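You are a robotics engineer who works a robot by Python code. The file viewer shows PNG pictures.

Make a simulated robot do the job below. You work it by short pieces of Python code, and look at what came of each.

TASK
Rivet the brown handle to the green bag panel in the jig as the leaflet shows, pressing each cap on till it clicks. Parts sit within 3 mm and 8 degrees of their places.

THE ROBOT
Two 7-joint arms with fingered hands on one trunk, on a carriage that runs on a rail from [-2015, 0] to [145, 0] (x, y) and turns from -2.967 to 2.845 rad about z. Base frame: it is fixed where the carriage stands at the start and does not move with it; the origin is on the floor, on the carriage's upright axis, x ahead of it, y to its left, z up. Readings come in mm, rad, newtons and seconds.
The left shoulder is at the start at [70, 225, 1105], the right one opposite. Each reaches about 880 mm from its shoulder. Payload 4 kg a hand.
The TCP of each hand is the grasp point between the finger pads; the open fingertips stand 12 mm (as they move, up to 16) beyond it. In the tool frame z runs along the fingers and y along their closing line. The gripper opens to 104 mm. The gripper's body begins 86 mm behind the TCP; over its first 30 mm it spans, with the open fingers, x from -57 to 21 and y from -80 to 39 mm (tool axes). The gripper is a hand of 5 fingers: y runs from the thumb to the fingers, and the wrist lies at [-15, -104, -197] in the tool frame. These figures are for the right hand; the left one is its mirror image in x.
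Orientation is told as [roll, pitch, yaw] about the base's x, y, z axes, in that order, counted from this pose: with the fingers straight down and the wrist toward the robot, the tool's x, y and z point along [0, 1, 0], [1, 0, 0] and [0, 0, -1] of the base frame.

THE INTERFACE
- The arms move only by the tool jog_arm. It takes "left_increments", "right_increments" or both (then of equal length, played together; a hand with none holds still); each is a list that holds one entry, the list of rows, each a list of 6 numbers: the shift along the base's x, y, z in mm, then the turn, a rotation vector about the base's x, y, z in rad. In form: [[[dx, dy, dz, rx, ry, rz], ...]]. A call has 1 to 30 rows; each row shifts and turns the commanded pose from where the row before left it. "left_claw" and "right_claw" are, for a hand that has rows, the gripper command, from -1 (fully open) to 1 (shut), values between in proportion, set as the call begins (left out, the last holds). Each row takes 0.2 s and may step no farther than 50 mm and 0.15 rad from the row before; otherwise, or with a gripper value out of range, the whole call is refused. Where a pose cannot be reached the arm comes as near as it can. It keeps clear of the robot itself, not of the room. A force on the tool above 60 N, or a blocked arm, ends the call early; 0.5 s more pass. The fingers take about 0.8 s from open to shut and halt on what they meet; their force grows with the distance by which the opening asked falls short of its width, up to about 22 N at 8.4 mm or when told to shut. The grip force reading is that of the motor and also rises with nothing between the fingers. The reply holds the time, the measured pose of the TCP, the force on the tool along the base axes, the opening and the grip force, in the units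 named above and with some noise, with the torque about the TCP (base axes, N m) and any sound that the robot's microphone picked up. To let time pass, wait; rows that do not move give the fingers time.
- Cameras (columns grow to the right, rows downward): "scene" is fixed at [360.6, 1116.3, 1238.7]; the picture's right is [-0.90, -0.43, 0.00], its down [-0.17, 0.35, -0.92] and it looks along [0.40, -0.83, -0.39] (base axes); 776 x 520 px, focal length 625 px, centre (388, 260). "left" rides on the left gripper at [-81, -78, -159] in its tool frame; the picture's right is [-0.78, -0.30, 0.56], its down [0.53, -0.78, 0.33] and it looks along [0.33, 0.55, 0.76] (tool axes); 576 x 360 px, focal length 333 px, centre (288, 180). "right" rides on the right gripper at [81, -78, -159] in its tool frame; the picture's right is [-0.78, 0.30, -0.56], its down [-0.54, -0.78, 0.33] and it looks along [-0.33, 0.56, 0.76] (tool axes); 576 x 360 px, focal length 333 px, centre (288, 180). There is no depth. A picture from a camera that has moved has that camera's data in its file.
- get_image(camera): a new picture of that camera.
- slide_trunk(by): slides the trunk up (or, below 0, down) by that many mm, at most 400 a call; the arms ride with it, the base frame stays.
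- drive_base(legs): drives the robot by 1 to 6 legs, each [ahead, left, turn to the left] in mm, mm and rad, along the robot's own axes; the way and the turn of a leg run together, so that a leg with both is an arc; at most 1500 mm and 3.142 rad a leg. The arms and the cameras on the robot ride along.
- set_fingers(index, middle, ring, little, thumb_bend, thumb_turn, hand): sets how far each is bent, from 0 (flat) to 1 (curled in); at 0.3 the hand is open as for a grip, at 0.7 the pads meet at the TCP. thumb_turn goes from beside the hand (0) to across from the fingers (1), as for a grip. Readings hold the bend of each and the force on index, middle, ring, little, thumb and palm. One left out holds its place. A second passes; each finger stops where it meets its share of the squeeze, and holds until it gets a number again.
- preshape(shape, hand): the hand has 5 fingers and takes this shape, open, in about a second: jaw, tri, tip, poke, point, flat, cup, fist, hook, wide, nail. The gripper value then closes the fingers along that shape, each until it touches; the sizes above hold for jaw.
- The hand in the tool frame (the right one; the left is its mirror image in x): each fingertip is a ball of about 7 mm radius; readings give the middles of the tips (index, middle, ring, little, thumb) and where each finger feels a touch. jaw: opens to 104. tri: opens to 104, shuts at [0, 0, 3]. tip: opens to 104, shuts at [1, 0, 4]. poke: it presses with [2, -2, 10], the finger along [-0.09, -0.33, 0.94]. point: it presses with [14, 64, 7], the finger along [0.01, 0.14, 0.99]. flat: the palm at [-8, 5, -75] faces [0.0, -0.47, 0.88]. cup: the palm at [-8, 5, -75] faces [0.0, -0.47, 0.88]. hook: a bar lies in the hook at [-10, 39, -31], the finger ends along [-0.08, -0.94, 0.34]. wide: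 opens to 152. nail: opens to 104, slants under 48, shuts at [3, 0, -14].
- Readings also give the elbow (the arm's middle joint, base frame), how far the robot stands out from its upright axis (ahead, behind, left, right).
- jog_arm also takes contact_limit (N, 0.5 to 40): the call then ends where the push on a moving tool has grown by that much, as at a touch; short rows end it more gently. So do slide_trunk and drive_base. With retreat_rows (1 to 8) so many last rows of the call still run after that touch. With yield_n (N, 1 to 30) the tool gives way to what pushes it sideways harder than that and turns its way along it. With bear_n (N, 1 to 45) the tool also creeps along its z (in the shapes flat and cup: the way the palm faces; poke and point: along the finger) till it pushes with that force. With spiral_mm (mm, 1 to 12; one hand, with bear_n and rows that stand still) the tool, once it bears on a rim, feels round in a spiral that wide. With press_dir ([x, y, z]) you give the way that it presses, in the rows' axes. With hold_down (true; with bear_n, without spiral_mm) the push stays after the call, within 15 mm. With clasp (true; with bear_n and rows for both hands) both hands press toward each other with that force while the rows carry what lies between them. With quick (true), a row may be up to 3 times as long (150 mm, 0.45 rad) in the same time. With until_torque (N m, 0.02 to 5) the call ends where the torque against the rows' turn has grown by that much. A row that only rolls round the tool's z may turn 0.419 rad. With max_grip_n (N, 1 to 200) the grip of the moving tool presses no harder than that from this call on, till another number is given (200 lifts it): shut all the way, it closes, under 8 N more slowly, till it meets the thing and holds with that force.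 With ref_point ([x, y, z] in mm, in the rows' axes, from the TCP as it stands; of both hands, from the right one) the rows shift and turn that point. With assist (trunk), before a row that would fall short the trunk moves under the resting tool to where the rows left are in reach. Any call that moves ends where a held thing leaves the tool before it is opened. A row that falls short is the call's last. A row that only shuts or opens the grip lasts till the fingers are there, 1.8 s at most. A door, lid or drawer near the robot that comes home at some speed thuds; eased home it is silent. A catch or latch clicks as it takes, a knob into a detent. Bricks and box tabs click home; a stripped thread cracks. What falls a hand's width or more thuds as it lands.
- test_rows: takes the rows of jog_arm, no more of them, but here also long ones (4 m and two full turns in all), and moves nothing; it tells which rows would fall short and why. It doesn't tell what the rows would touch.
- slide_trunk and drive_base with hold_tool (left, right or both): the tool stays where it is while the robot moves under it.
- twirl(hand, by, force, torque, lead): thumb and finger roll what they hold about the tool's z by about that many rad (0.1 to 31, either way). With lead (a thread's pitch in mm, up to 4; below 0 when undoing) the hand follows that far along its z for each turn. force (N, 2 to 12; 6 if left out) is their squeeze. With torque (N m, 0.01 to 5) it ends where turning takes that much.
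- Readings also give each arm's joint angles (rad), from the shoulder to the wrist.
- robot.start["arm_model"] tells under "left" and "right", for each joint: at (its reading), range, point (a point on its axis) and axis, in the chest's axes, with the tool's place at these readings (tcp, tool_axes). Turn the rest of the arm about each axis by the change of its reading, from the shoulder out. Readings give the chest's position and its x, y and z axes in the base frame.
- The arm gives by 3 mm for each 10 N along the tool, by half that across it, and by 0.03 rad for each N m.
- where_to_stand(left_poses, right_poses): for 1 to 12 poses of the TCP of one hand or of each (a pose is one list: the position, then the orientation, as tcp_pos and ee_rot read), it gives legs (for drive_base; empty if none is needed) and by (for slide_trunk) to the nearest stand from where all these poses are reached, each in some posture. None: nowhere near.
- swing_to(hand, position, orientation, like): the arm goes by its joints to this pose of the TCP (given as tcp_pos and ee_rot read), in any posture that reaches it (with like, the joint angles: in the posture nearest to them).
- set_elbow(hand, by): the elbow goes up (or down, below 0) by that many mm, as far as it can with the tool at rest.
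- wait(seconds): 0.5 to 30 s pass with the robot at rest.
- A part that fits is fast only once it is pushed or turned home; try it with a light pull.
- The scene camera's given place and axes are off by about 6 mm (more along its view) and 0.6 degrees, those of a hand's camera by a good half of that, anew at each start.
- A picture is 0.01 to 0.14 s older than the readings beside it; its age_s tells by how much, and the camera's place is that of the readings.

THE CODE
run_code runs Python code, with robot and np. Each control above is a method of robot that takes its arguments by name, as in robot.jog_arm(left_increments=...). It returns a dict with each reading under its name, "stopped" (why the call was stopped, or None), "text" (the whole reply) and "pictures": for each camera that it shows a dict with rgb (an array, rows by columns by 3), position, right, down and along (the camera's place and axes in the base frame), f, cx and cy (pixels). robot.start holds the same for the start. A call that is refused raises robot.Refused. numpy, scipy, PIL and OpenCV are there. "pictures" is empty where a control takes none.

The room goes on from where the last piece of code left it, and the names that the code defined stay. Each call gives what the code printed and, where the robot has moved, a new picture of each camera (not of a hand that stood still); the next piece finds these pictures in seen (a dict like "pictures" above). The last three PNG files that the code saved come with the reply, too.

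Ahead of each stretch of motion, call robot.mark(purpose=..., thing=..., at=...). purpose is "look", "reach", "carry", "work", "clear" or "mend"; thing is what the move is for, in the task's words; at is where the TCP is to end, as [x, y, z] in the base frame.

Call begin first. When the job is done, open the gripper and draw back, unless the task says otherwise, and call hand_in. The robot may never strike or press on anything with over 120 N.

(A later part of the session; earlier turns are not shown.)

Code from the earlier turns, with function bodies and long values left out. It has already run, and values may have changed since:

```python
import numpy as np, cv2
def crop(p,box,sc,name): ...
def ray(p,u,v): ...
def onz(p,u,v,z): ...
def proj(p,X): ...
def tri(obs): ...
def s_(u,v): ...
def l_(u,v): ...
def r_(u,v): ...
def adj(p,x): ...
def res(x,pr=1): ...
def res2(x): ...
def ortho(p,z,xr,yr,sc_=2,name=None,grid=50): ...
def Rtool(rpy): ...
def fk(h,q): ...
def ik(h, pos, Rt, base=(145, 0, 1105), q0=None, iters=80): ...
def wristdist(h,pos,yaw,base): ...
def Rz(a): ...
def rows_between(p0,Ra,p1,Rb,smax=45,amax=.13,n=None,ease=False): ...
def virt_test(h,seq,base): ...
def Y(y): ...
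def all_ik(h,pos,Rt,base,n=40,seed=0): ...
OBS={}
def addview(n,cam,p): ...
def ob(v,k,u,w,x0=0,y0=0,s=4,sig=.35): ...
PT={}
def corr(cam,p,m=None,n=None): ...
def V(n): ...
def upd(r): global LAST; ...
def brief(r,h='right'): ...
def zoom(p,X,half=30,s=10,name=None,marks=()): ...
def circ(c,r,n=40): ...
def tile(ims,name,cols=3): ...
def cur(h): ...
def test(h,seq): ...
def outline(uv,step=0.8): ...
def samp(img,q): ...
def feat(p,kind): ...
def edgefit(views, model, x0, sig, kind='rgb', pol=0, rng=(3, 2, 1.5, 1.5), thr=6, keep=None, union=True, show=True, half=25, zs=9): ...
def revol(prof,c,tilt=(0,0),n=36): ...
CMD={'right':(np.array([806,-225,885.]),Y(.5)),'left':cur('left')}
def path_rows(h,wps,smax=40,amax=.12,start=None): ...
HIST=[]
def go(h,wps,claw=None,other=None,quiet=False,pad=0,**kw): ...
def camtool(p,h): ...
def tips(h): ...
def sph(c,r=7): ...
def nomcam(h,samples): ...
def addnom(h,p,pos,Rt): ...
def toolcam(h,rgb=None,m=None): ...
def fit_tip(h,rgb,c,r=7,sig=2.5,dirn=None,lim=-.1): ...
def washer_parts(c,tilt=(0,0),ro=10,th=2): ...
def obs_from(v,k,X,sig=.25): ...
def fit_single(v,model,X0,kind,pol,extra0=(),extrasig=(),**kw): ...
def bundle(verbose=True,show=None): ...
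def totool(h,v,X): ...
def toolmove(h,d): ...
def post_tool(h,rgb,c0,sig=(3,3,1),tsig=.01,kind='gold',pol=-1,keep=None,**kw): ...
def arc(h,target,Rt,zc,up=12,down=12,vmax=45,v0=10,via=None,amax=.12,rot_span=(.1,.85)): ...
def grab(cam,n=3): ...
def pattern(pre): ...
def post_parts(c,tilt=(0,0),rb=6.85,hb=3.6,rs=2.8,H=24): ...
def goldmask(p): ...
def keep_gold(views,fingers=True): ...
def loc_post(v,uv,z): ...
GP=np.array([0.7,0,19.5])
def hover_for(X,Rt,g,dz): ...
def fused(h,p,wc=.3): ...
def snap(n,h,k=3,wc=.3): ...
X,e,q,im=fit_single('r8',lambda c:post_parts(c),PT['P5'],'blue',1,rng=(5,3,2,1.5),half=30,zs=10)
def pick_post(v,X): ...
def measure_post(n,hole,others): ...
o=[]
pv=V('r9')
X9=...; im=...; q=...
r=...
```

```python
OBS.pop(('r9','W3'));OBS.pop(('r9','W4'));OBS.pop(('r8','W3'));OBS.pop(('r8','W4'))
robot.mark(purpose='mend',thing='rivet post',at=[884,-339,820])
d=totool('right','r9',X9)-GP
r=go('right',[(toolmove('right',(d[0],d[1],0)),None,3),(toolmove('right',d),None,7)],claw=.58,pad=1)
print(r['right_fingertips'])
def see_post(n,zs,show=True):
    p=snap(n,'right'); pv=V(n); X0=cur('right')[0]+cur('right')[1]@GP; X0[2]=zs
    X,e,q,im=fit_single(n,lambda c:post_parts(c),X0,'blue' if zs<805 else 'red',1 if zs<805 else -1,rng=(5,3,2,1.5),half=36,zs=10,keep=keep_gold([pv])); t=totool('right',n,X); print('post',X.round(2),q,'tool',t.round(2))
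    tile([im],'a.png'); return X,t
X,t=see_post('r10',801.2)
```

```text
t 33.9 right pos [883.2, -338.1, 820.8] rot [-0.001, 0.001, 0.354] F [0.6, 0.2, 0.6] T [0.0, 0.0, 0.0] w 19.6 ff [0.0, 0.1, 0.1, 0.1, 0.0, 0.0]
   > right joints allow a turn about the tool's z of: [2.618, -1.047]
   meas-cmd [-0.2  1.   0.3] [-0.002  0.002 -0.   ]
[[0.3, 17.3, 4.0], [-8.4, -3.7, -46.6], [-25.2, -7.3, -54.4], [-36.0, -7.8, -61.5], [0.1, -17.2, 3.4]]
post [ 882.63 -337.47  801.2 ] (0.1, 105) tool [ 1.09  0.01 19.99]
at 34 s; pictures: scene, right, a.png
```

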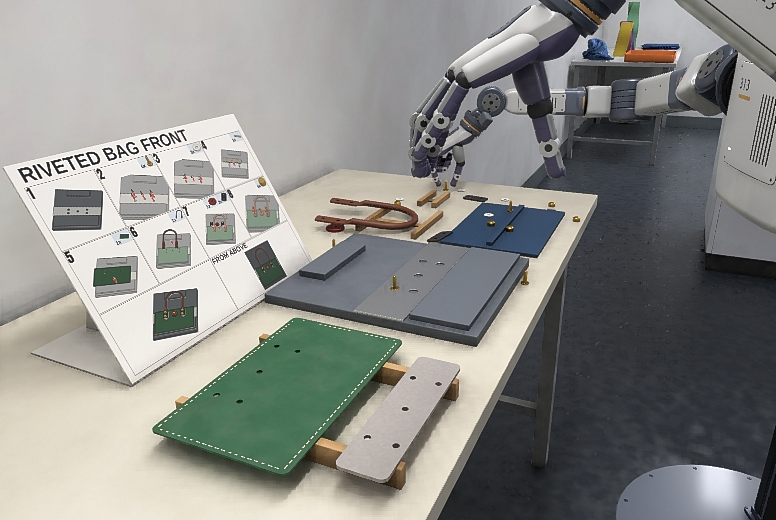

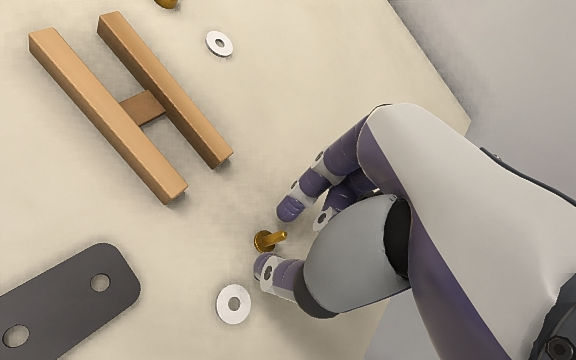

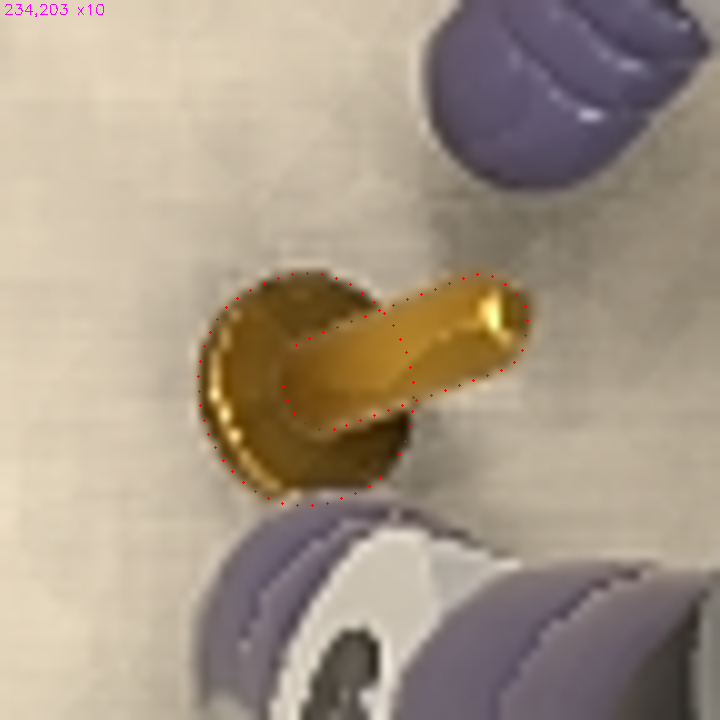

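```python
def pinch():
    r=go('right',[(CMD['right'][0],None)],claw=1,max_grip_n=8,quiet=True,pad=1); print('grip',r['right_width'],r['right_finger forces'],r.get('right_touch'),r['right_fingertips'][::4],r['right_tcp_pos'])
    tc=r.get('right_touch'); return tc is not None and tc[0] is not None and tc[4] is not None and min(r['right_finger forces'][0],r['right_finger forces'][4])>1.5 and abs(tc[0][0]+tc[4][0])/2<1.6
if pinch():
    robot.mark(purpose='carry',thing='rivet post',at=[707,290,837])
    r=go('right',arc('right',PT['hNL']+[0.2,0.6,43],Y(.75),895,down=20))
    if not r['stopped']: off=measure_post('11','hNL',['hM'])
```

```text
grip 0.9 [7.4, 0.0, 0.1, 0.0, 7.4, 0.1] [[1.3, 2.8, 4.2], None, None, None, [-0.2, -2.9, 2.9]] [[1.9, 7.3, 5.2], [0.4, -8.4, 2.8]] [882.0, -338.5, 821.8]
t 39.9 right pos [706.8, 291.8, 867.1] rot [0.0, 0.0, 0.744] F [0.0, -0.4, 0.1] T [0.01, -0.06, -0.01] w 1.5 ff [7.5, 0.0, 0.1, 0.1, 7.5, 0.0]
   > right_touch: [[0.8, 3.7, 3.7], -, -, -, [1.2, -3.2, 3.4]]
   > right joints allow a turn about the tool's z of: [1.571, -1.745]
   meas-cmd [-0.5  0.9  1.7] [ 0.     0.    -0.006]
hNL [-0.31  0.09  0.  ] (0.1, 70)
hM [-0.22  0.14  0.  ] (0.1, 84)
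[705.08  291.83  849.277  -0.071  -0.063] (0.31, 51) offset to hole [  2.    -1.52 -26.89]
at 40 s; pictures: scene, right, a.png
```

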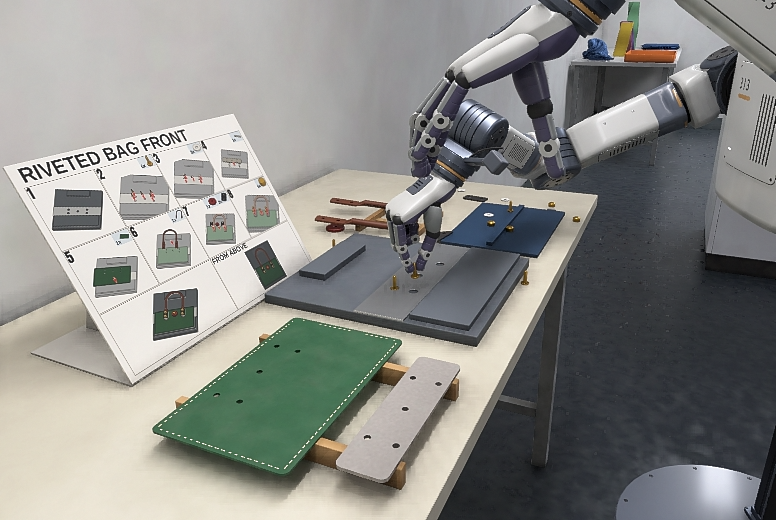

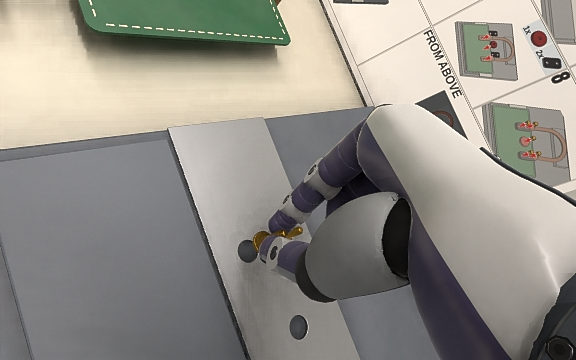

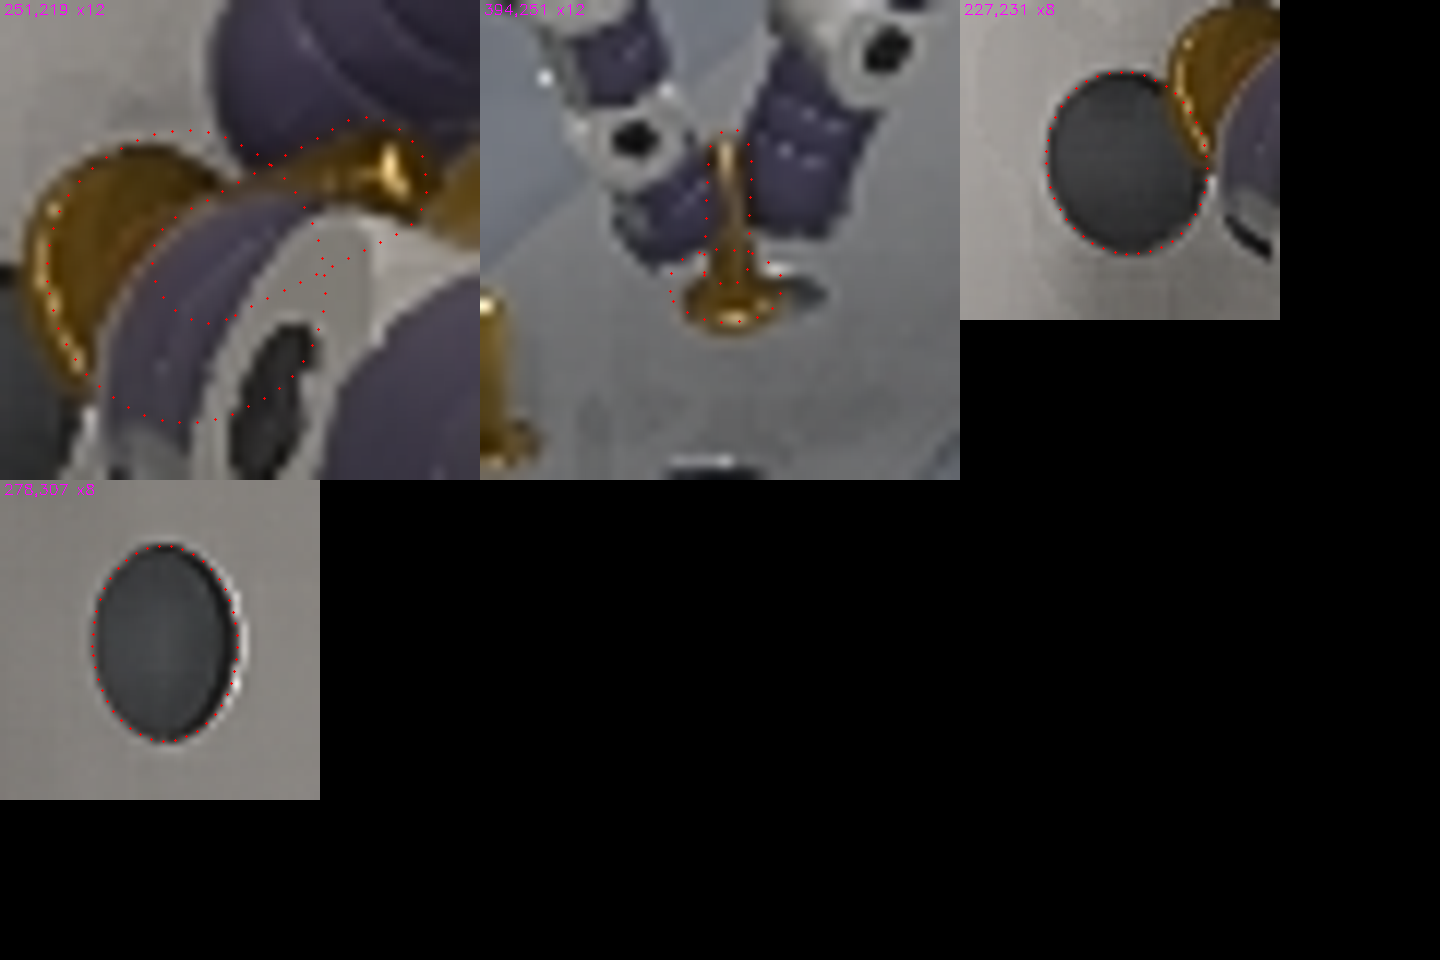

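```python
def foot_fit(v,zfoot,guess=None):
    pv=V(v); tc=toolcam('right'); 
    pos,Rt=tool_of('right',pv); X0=pos+Rt@np.array([1,0,zfoot]) if guess is None else guess
    B=pv['rgb'].astype(float); G=goldmask(pv)
    def k(vi,j,q,n):
        gi=samp(G[...,None],q-n*1.5)[:,0]; o=samp(B,q+n*2.0)
        return (gi>.2)&(n@np.array([-.8,-.6])>.1)&(o.mean(1)>85)
    x,q,ims=edgefit([pv],lambda x:post_parts([x[0],x[1],X0[2]])[:1],X0[:2],[3,3],'blue',1,rng=(4,2,1.5,1.5),keep=k,half=22,zs=12)
    return np.array([x[0],x[1],X0[2]]),q,ims[0]
def tool_of(h,pv):
    tc=toolcam(h); A=np.stack([tc['right'],tc['down'],tc['along']],1); Ac=np.stack([pv['right'],pv['down'],pv['along']],1)
    Rt=Ac@A.T; return pv['position']-Rt@tc['position'],Rt
Xf,q,im=foot_fit('r11',20.0); print(Xf,q,totool('right','r11',Xf),'off',PT['hNL']+[-.3,.1,0]-Xf)
X6,q,im6=foot_fit('r6',19.5); print(X6,q,'off',PT['hFL']-X6)
tile([im,zoom(V('s11'),Xf+[0,0,-5],22,12,marks=[outline(proj(V('s11'),m),1)[0] for m in post_parts(Xf)]+[circ(PT['hNL'],7.5,16)]),im6],'a.png')
```

```text
[704.16685132 292.34227963 846.32087177] (0.1, 27) [ 1.8533278  -1.0057367  19.99994848] off [  2.61398124  -1.9292509  -23.93833375]
[739.51109921 289.67243001 845.22194665] (0.17, 25) off [ -0.45801858   0.6288323  -22.94026631]
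at 40 s; pictures: a.png
```

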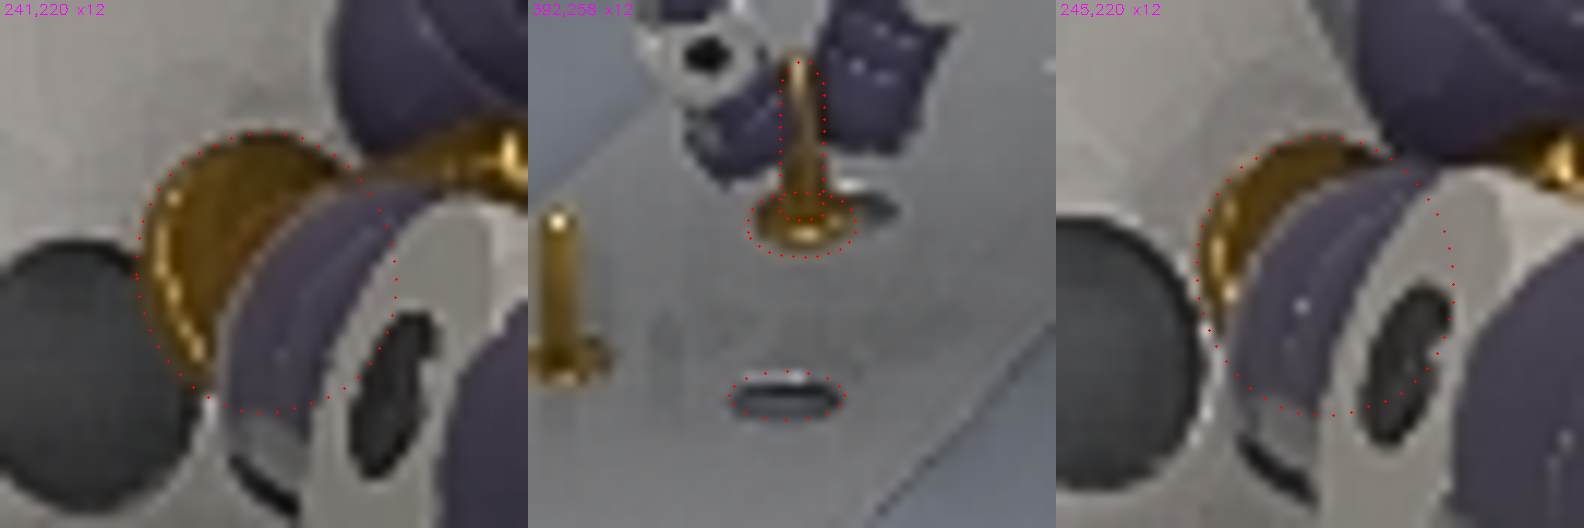

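```python
def holefit(v,k):
    p=V(v); B=p['rgb'].astype(float); G=goldmask(p)[...,None]
    return fit_single(v,lambda c:[circ(c,7.53,60)],PT[k],'gray',1,rng=(4,2,1.5),half=20,zs=8,keep=lambda vi,j,q,n_:(samp(G,q+n_*2.5)[:,0]<.12)&(samp(B,q+n_*2.5)[:,1]>samp(B,q+n_*2.5)[:,2]-4))
def check_post(n,hole,refs,zfoot):
    snap('r'+n,'right',wc=.1); addview('s'+n,'scene',grab('scene',3)); ds=[];o=[]
    for k in refs:
        X,e,q,im=holefit('r'+n,k); print(k,(X-PT[k]).round(2),q); o.append(im)
        if q[1]>40: ds.append(X-PT[k])
    d=np.mean(ds,0) if ds else np.zeros(3)
    Xf,q,im=foot_fit('r'+n,zfoot); Xf=Xf-d; off=PT[hole]-Xf; print('foot',Xf.round(2),q,'off',off.round(2))
    s_=V('s'+n); tile([im,zoom(s_,Xf+[0,0,0],22,12,marks=[outline(proj(s_,m),1)[0] for m in post_parts(Xf)]+[circ(PT[hole],7.5,16)])]+o[:1],'a.png'); return off
a=CMD['right'][0]+[2.4,-1.8,-10]
r=go('right',[(a,None,10),(a+[0,0,-11],None,6)])
off=check_post('12','hNL',['hM'],20)
```

```text
t 41.1 right pos [710.0, 288.2, 846.4] rot [-0.003, -0.001, 0.742] F [0.3, 0.3, 0.1] T [-0.01, 0.02, 0.07] w 1.5 ff [7.5, 0.0, 0.0, 0.1, 7.5, 0.0]
   > right_touch: [[0.5, 3.5, 3.8], -, -, -, [1.2, -3.8, 3.4]]
   > right joints allow a turn about the tool's z of: [1.396, -1.571]
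   meas-cmd [ 0.3 -0.9  2. ] [-0.002 -0.003 -0.008]
hM [0.51 0.27 0.  ] (0.1, 90)
foot [704.86 290.52 825.52] (0.35, 13) off [ 2.22 -0.21 -3.13]
at 41 s; pictures: scene, right, a.png
```

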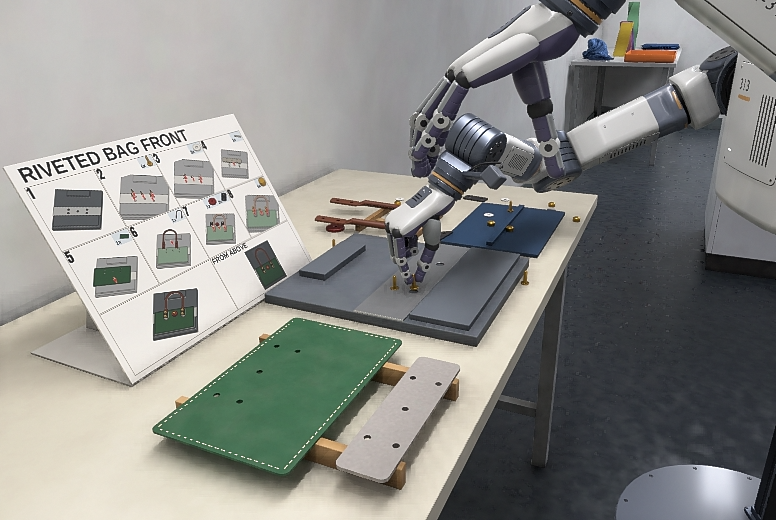

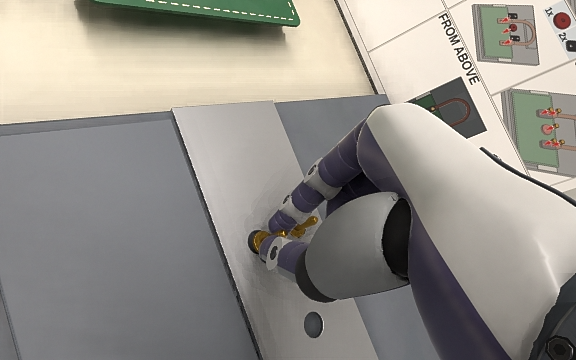

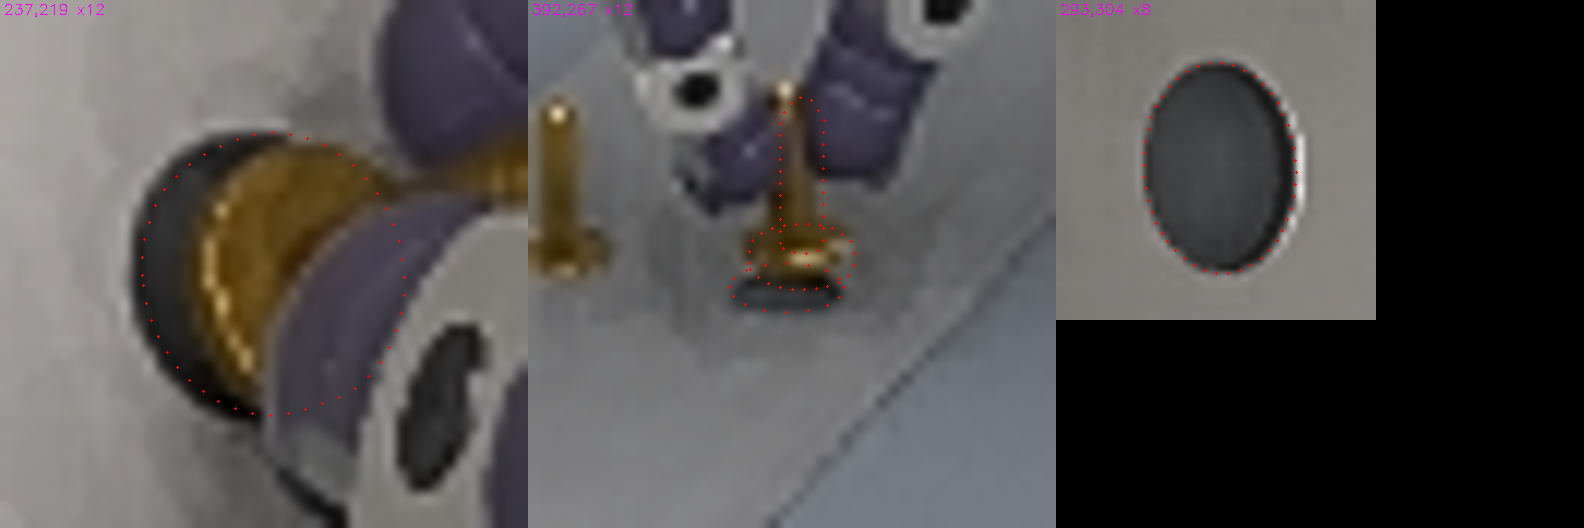

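```python
pos,Rt=tool_of('right',V('r12')); Xf=pos+Rt@np.array([1.85,-1.0,20])-np.array([.51,.27,0]); off=PT['hNL']-Xf; print(off)
def seat(off,depth=4.2):
    a=CMD['right'][0]+[off[0],off[1],min(off[2]+2,0)]
    n=int(np.ceil(depth+2+3))
    r=go('right',[(a,None,5),(a+[0,0,-n],None,1)],contact_limit=2.5); return r
r=seat(off+[.3,0,0])
def view_seat(n,hole):
    snap('r'+n,'right',wc=0); addview('s'+n,'scene',grab('scene',3))
    tile([zoom(V('r'+n),PT[hole],30,10,marks=[circ(PT[hole],7.5)]),zoom(V('s'+n),PT[hole]+[0,0,8],20,15,marks=[circ(PT[hole],7.5,16)])],'a.png')
view_seat('13','hNL')
```

```text
[ 0.05803597  1.15390711 -3.13068663]
STOPPED: stopped in row 9 (right hand): the force on the tool changed by as much as was asked; the commanded pose now lies on the row's line, as far along as the tool got
t 43.3 right pos [708.8, 290.8, 839.3] rot [-0.003, -0.001, 0.742] F [1.4, -0.5, 1.0] T [-0.01, -0.01, 0.01] w 2.0 ff [7.9, 0.0, 0.1, 0.0, 7.8, 0.1]
   > right_touch: [[0.9, 2.1, 3.7], -, -, -, [1.0, -3.8, 2.6]]
   > right joints allow a turn about the tool's z of: [1.396, -1.571]
   > stopped in row 9 (right hand): the force on the tool changed by as much as was asked; the commanded pose now lies on the row's line, as far along as the tool got
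   meas-cmd [-1.2  0.5  6. ] [-0.002 -0.003 -0.008]
at 43 s; pictures: scene, right, a.png
```

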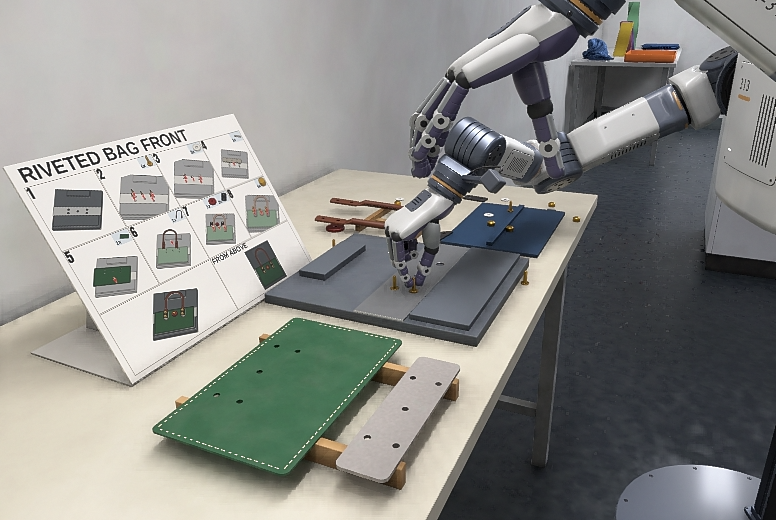

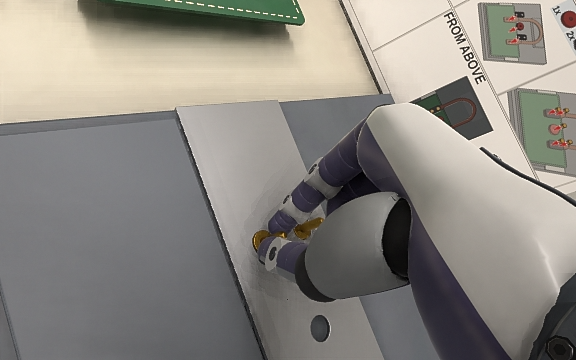

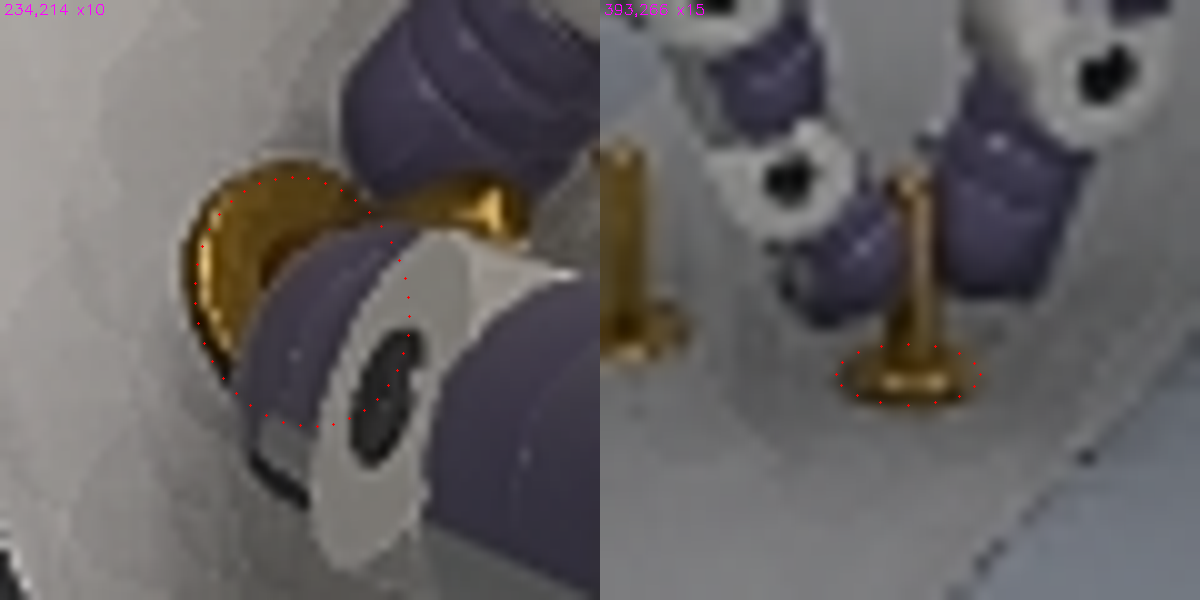

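```python
a=CMD['right'][0]+[1.0,-0.5,-0.6]
r=go('right',[(a,None,5),(a+[0,0,-3.2],None,.8)],contact_limit=3)
view_seat('14','hNL')
```

```text
STOPPED: stopped in row 6 (right hand): the force on the tool changed by as much as was asked; the commanded pose now lies on the row's line, as far along as the tool got
t 45.3 right pos [710.5, 290.4, 839.6] rot [-0.003, 0.001, 0.744] F [0.4, 0.0, 1.0] T [0.02, -0.03, -0.03] w 2.2 ff [7.8, 0.0, 0.1, 0.0, 7.8, 0.0]
   > right_touch: [[0.7, 2.4, 4.4], -, -, -, [1.4, -3.8, 2.8]]
   > right joints allow a turn about the tool's z of: [1.396, -1.571]
   > stopped in row 6 (right hand): the force on the tool changed by as much as was asked; the commanded pose now lies on the row's line, as far along as the tool got
   meas-cmd [0.7 0.1 4.1] [-0.001  0.001  0.002]
at 45 s; pictures: scene, a.png
```

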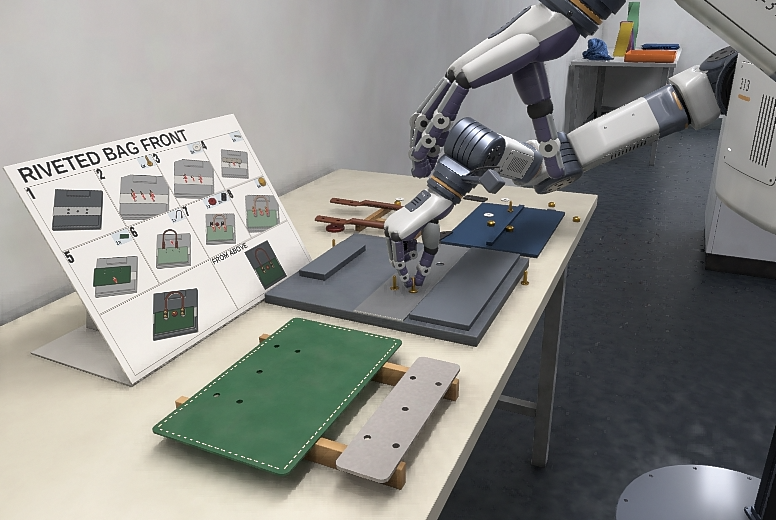

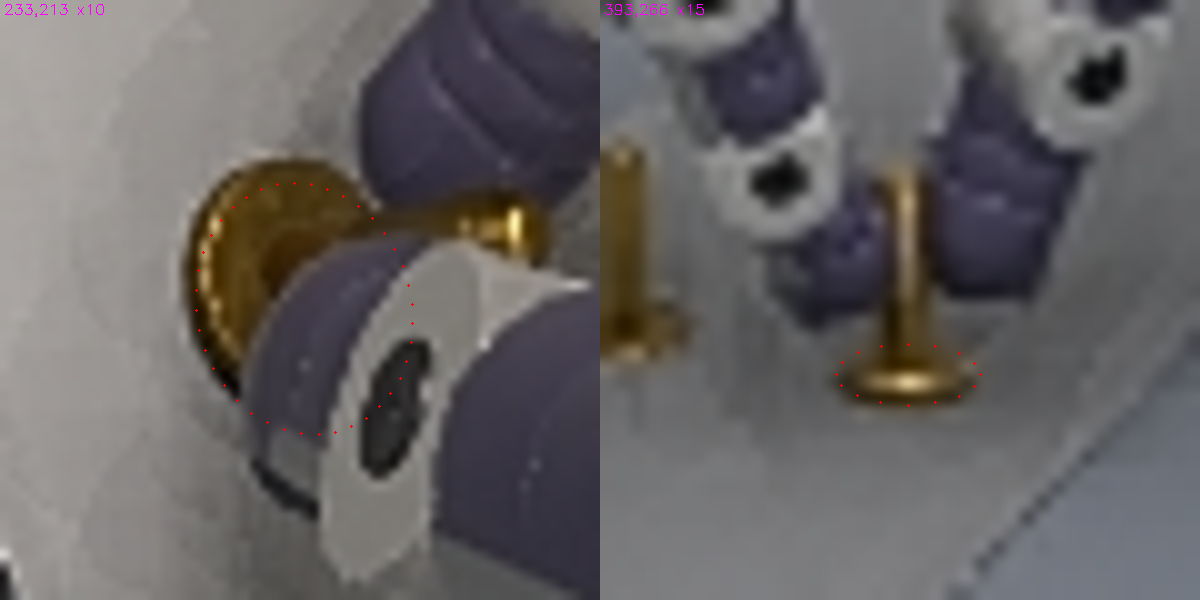

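```python
X,e,q,im=holefit('r14','hM'); d=X-PT['hM']; print(d)
pv=V('r14'); pv['position']=pv['position']-d; sv=V('s14')
top=tri([(pv,233+52.6,213+23.0),(sv,393+302/15,266+172/15)]); print('top',top)
root=tri([(pv,233+30.3,213+27.7),(sv,393+311/15,266+366/15)]); print('root',root, PT['hNL'])
print('first post top/root', tri([(pv,233+77,213+10),(sv,393+22/15,266+150/15)]))
crop(pv,(230,200,330,290),12,'a.png'); crop(sv,(380,255,440,305),20,'b.png')
```

```text
[-0.26757391  0.62112748  0.        ]
top (array([708.1, 289.6, 845. ]), [array([ 0., -0.]), array([0., 0.])])
root (array([706.5, 291.4, 824.1]), [array([-0.4,  0.2]), array([-0.1, -0.1])]) [707.08083256 290.31302872 822.38253802]
first post top/root (array([736.7, 290.9, 840.4]), [array([ 5.3, -2.3]), array([1.6, 1.6])])
at 45 s; pictures: a.png, b.png
```

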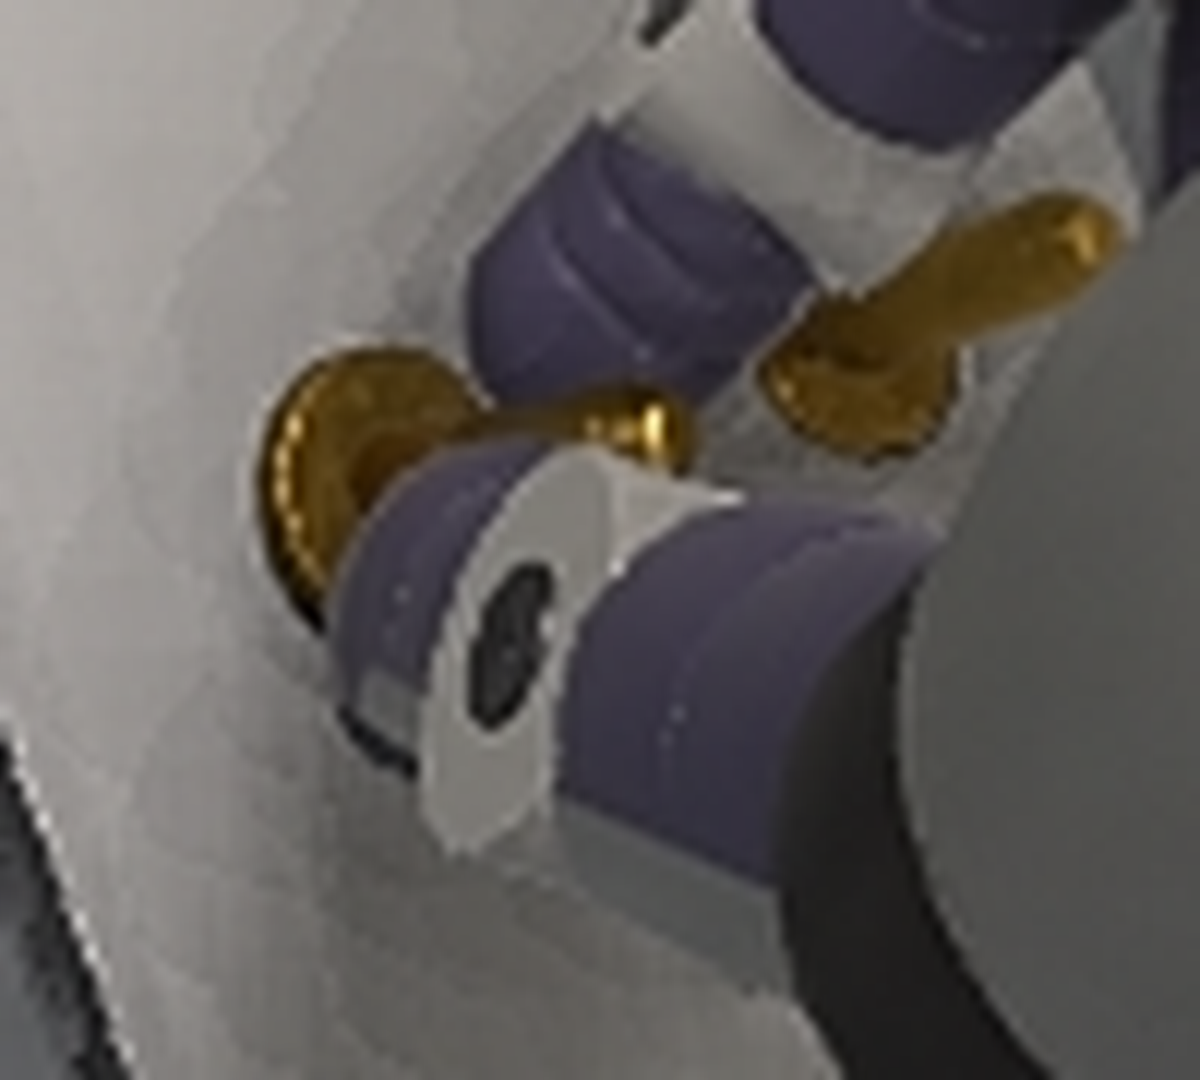

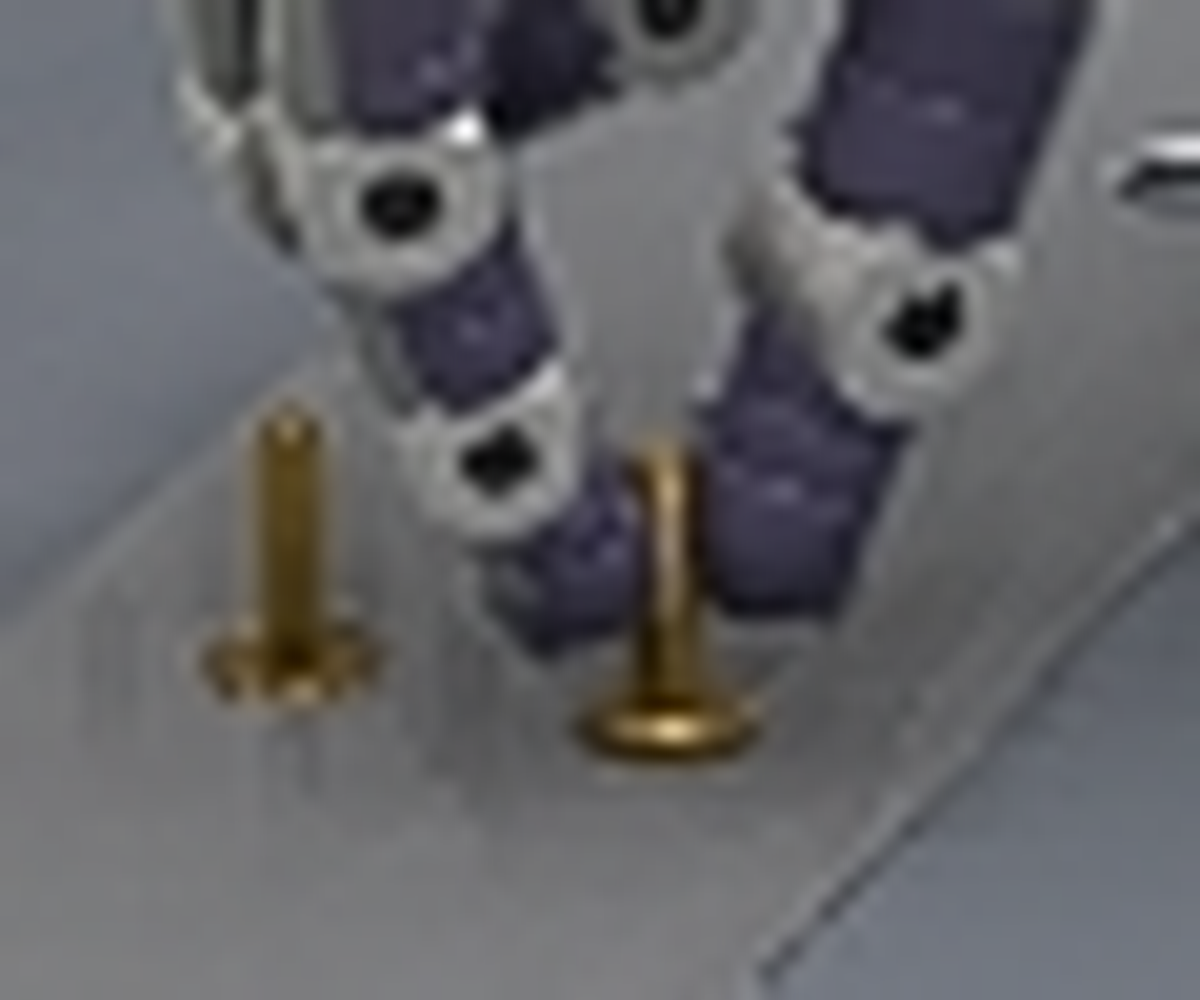

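```python
robot.mark(purpose='mend',thing='rivet post',at=[711,289,837])
a=CMD['right'][0]+[0,0,1.5]; b=a+[1.0,-1.6,0]
r=go('right',[(a,None,2),(b,None,1),(b+[0,0,-7],None,1)],contact_limit=2.5)
view_seat('15','hNL')
```

```text
STOPPED: stopped in row 8 (right hand): the force on the tool changed by as much as was asked; the commanded pose now lies on the row's line, as far along as the tool got
t 47.4 right pos [711.1, 287.9, 838.0] rot [-0.003, 0.001, 0.744] F [-1.0, 0.0, 0.8] T [-0.01, -0.02, -0.03] w 0.8 ff [7.1, 0.1, 0.1, 0.1, 6.8, 0.0]
   > right_touch: [[2.9, 3.7, 3.9], -, -, -, [1.2, -3.3, 2.8]]
   > right joints allow a turn about the tool's z of: [1.396, -1.571]
   > stopped in row 8 (right hand): the force on the tool changed by as much as was asked; the commanded pose now lies on the row's line, as far along as the tool got
   meas-cmd [-0.4 -0.9  3.9] [0. 0. 0.]
at 47 s; pictures: scene, a.png
```

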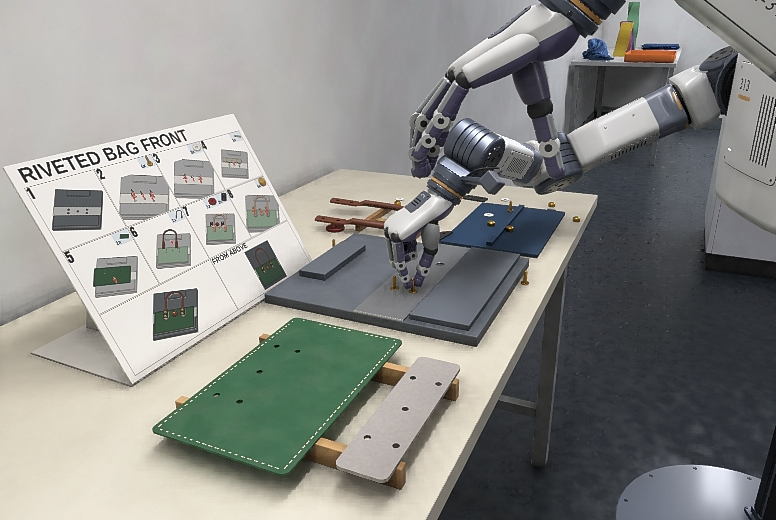

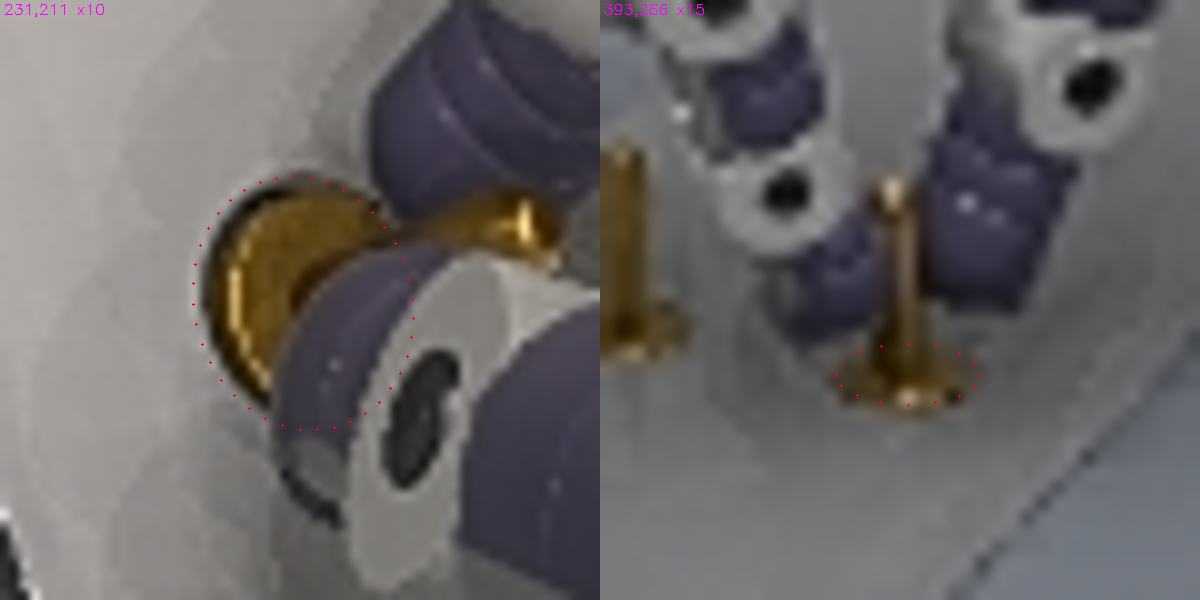

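```python
def release_post():
    robot.mark(purpose='clear',thing='rivet post',at=[float(a) for a in (CMD['right'][0]+[0,0,30]).round()])
    r=go('right',[(CMD['right'][0],None)],claw=.58,pad=1,quiet=True); print('open',r['right_width'])
def reach_post(X,yaw,zc=885):
    T_=hover_for(X,Y(yaw),GP,0); robot.mark(purpose='reach',thing='rivet post',at=[float(a) for a in T_.round()])
    rr=arc('right',T_,Y(yaw),zc,up=20,down=28,v0=8)
    t=robot.test_rows(right_increments=[[[float(a) for a in r] for r in rr[0]]])['text'].split('\n')[0]
    if 'every row' not in t: print(t); return None
    return go('right',rr)
GP=np.array([1.2,0,19.5])
PT['P3']=np.array([680.7,-205.3,810.])
release_post()
r=reach_post(PT['P3'],1.15)
X,t=see_post('r16',810.)
addview('s16','scene',grab('scene',4)); crop(V('s16'),(380,255,440,305),15,'b.png')
```

```text
open 21.8
t 52.9 right pos [684.8, -205.2, 830.3] rot [0.004, -0.007, 1.151] F [0.0, 0.0, 0.6] T [0.0, 0.0, 0.0] w 21.8 ff [0.0, 0.1, 0.1, 0.0, 0.0, 0.0]
   > right joints allow a turn about the tool's z of: [0.175, -2.967]
   meas-cmd [3.  0.6 0.8] [0.008 0.001 0.001]
post [ 681.31 -207.06  810.  ] (0.23, 79) tool [ 2.01 -3.1  19.38]
at 53 s; pictures: scene, right, a.png, b.png
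```

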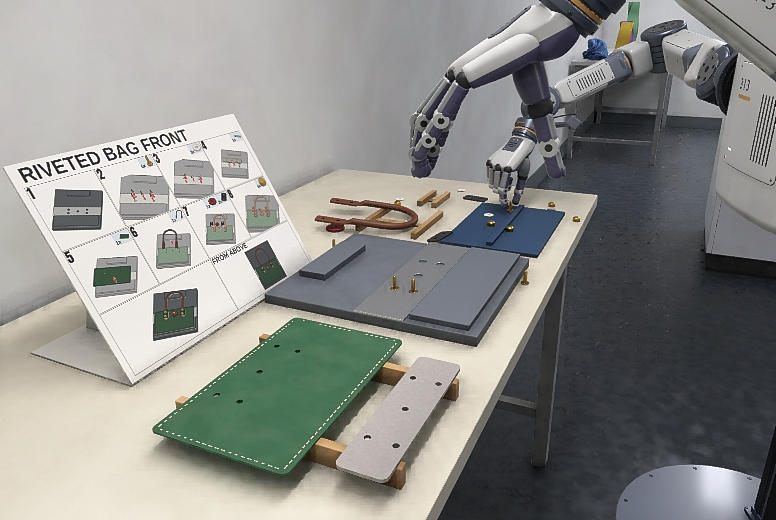

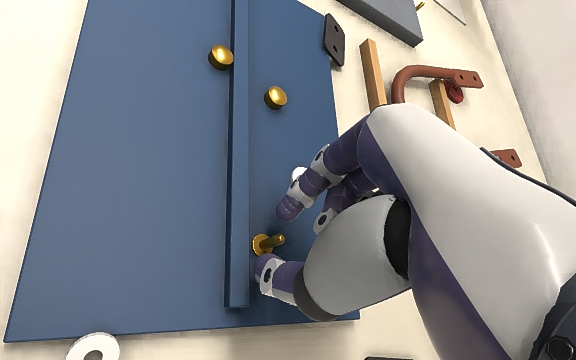

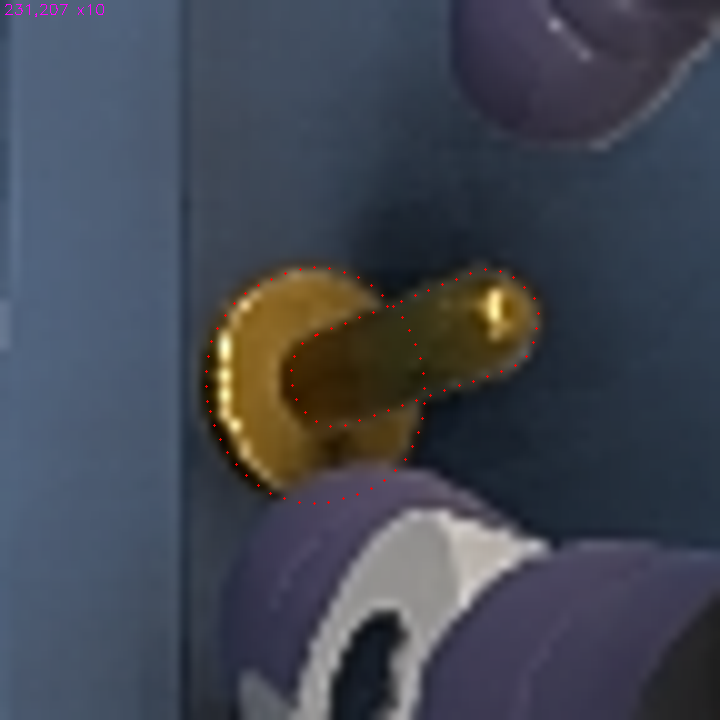

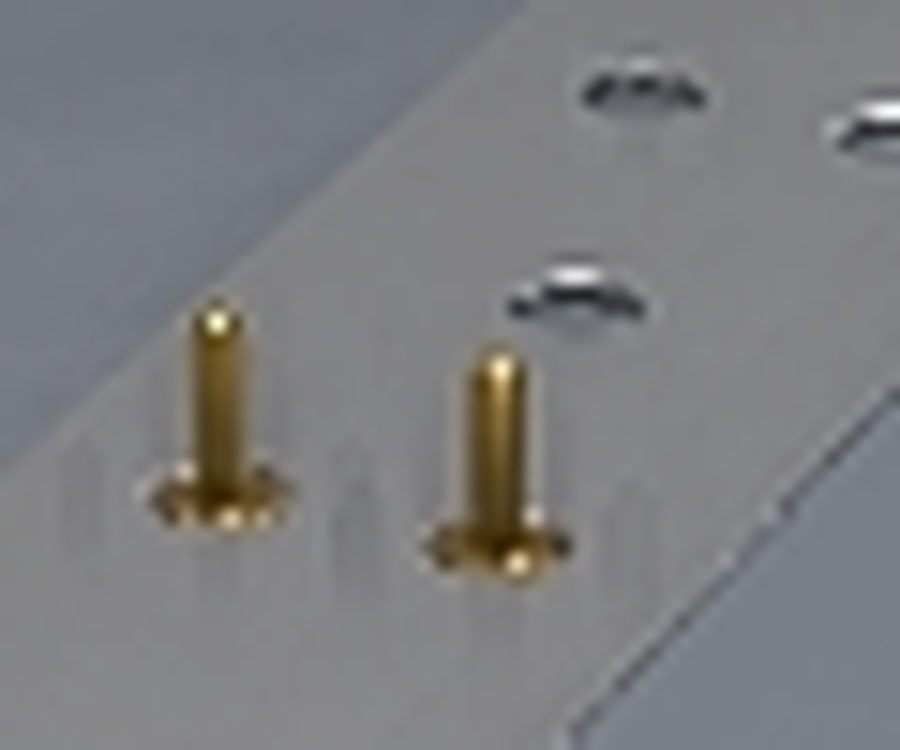

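```python
d=t-GP; d[2]=0
r=go('right',[(toolmove('right',d),None)]); print(r['right_joint angles'])
X,t=see_post('r17',810.)
```

```text
t 53.6 right pos [680.9, -207.0, 830.5] rot [0.004, -0.007, 1.151] F [0.0, 0.5, 0.3] T [0.0, -0.01, 0.02] w 21.8 ff [0.0, 0.0, 0.1, 0.0, 0.1, 0.0]
   > right joints allow a turn about the tool's z of: [0.175, -2.967]
   meas-cmd [1.1 1.3 1. ] [0.008 0.001 0.001]
[0.347, 1.714, -0.705, 2.007, 1.969, -0.625, -0.679]
post [ 681.13 -206.43  810.  ] (0.2, 87) tool [-0.16  0.64 19.91]
at 54 s; pictures: scene, a.png
```

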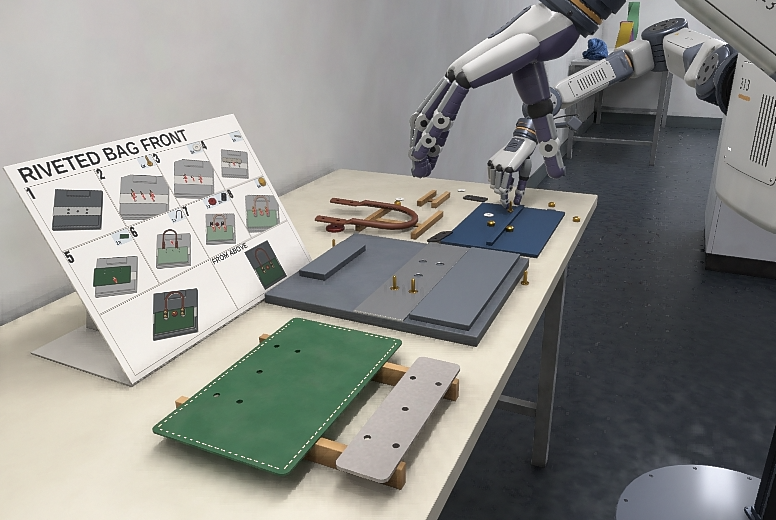

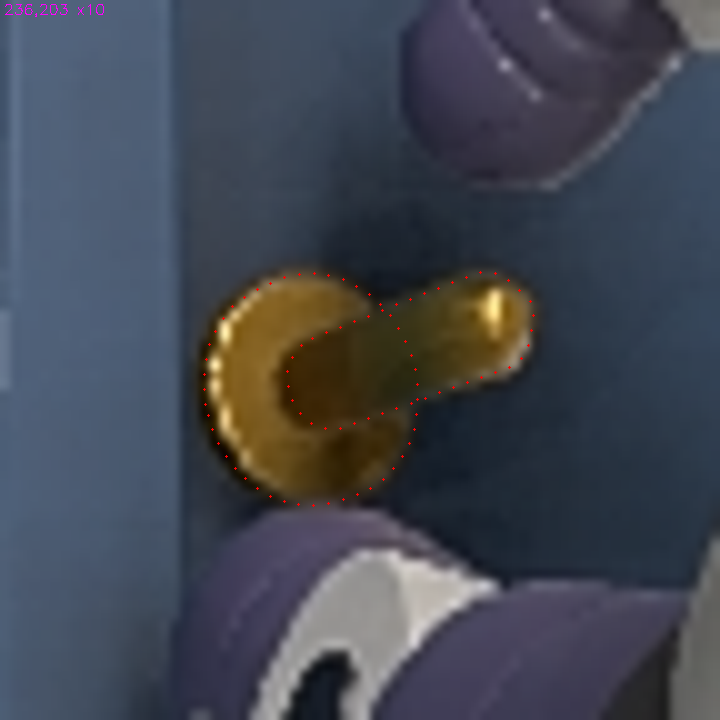

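```python
r=go('right',[(toolmove('right',(-1.0,0.4,0)),None)],quiet=True)
def carry_post(hole,yaw,refs,n,zc=895):
    robot.mark(purpose='carry',thing='rivet post',at=[float(a) for a in (PT[hole]+[0,0,16]).round()])
    r=go('right',arc('right',hover_for(PT[hole],Y(yaw),np.array([1.2,-.6,20]),15),Y(yaw),zc,down=22))
    print(r['right_joint angles'])
    if not r['stopped']: return check_post(n,hole,[hole]+refs,20)
if pinch(): off=carry_post('hM',.75,['hNR'],'18')
```

```text
grip 1.8 [7.5, 0.0, 0.0, 0.0, 7.6, 0.1] [[0.2, 1.0, 4.0], None, None, None, [-0.3, -4.6, 2.8]] [[0.9, 5.9, 4.1], [0.0, -9.9, 1.4]] [682.8, -206.1, 828.6]
t 59.5 right pos [724.6, 231.9, 857.2] rot [-0.001, -0.003, 0.754] F [-0.1, 0.6, -0.6] T [0.03, 0.0, -0.02] w 0.8 ff [7.4, 0.0, 0.0, 0.0, 7.4, 0.0]
   > right_touch: [[1.1, 2.6, 3.8], -, -, -, [1.3, -4.3, 3.4]]
   > right joints allow a turn about the tool's z of: [2.094, -1.92]
   meas-cmd [ 0.3  2.  -0.1] [ 0.001 -0.003  0.004]
[1.016, 0.258, -0.944, 1.562, 0.613, -1.429, 0.585]
hM [-0.55  0.24  0.  ] (0.09, 61)
hNR [-0.47  0.72  0.  ] (0.09, 52)
foot [721.78 230.62 836.97] (0.14, 22) off [  1.29  -0.29 -14.66]
at 60 s; pictures: scene, right, a.png
```

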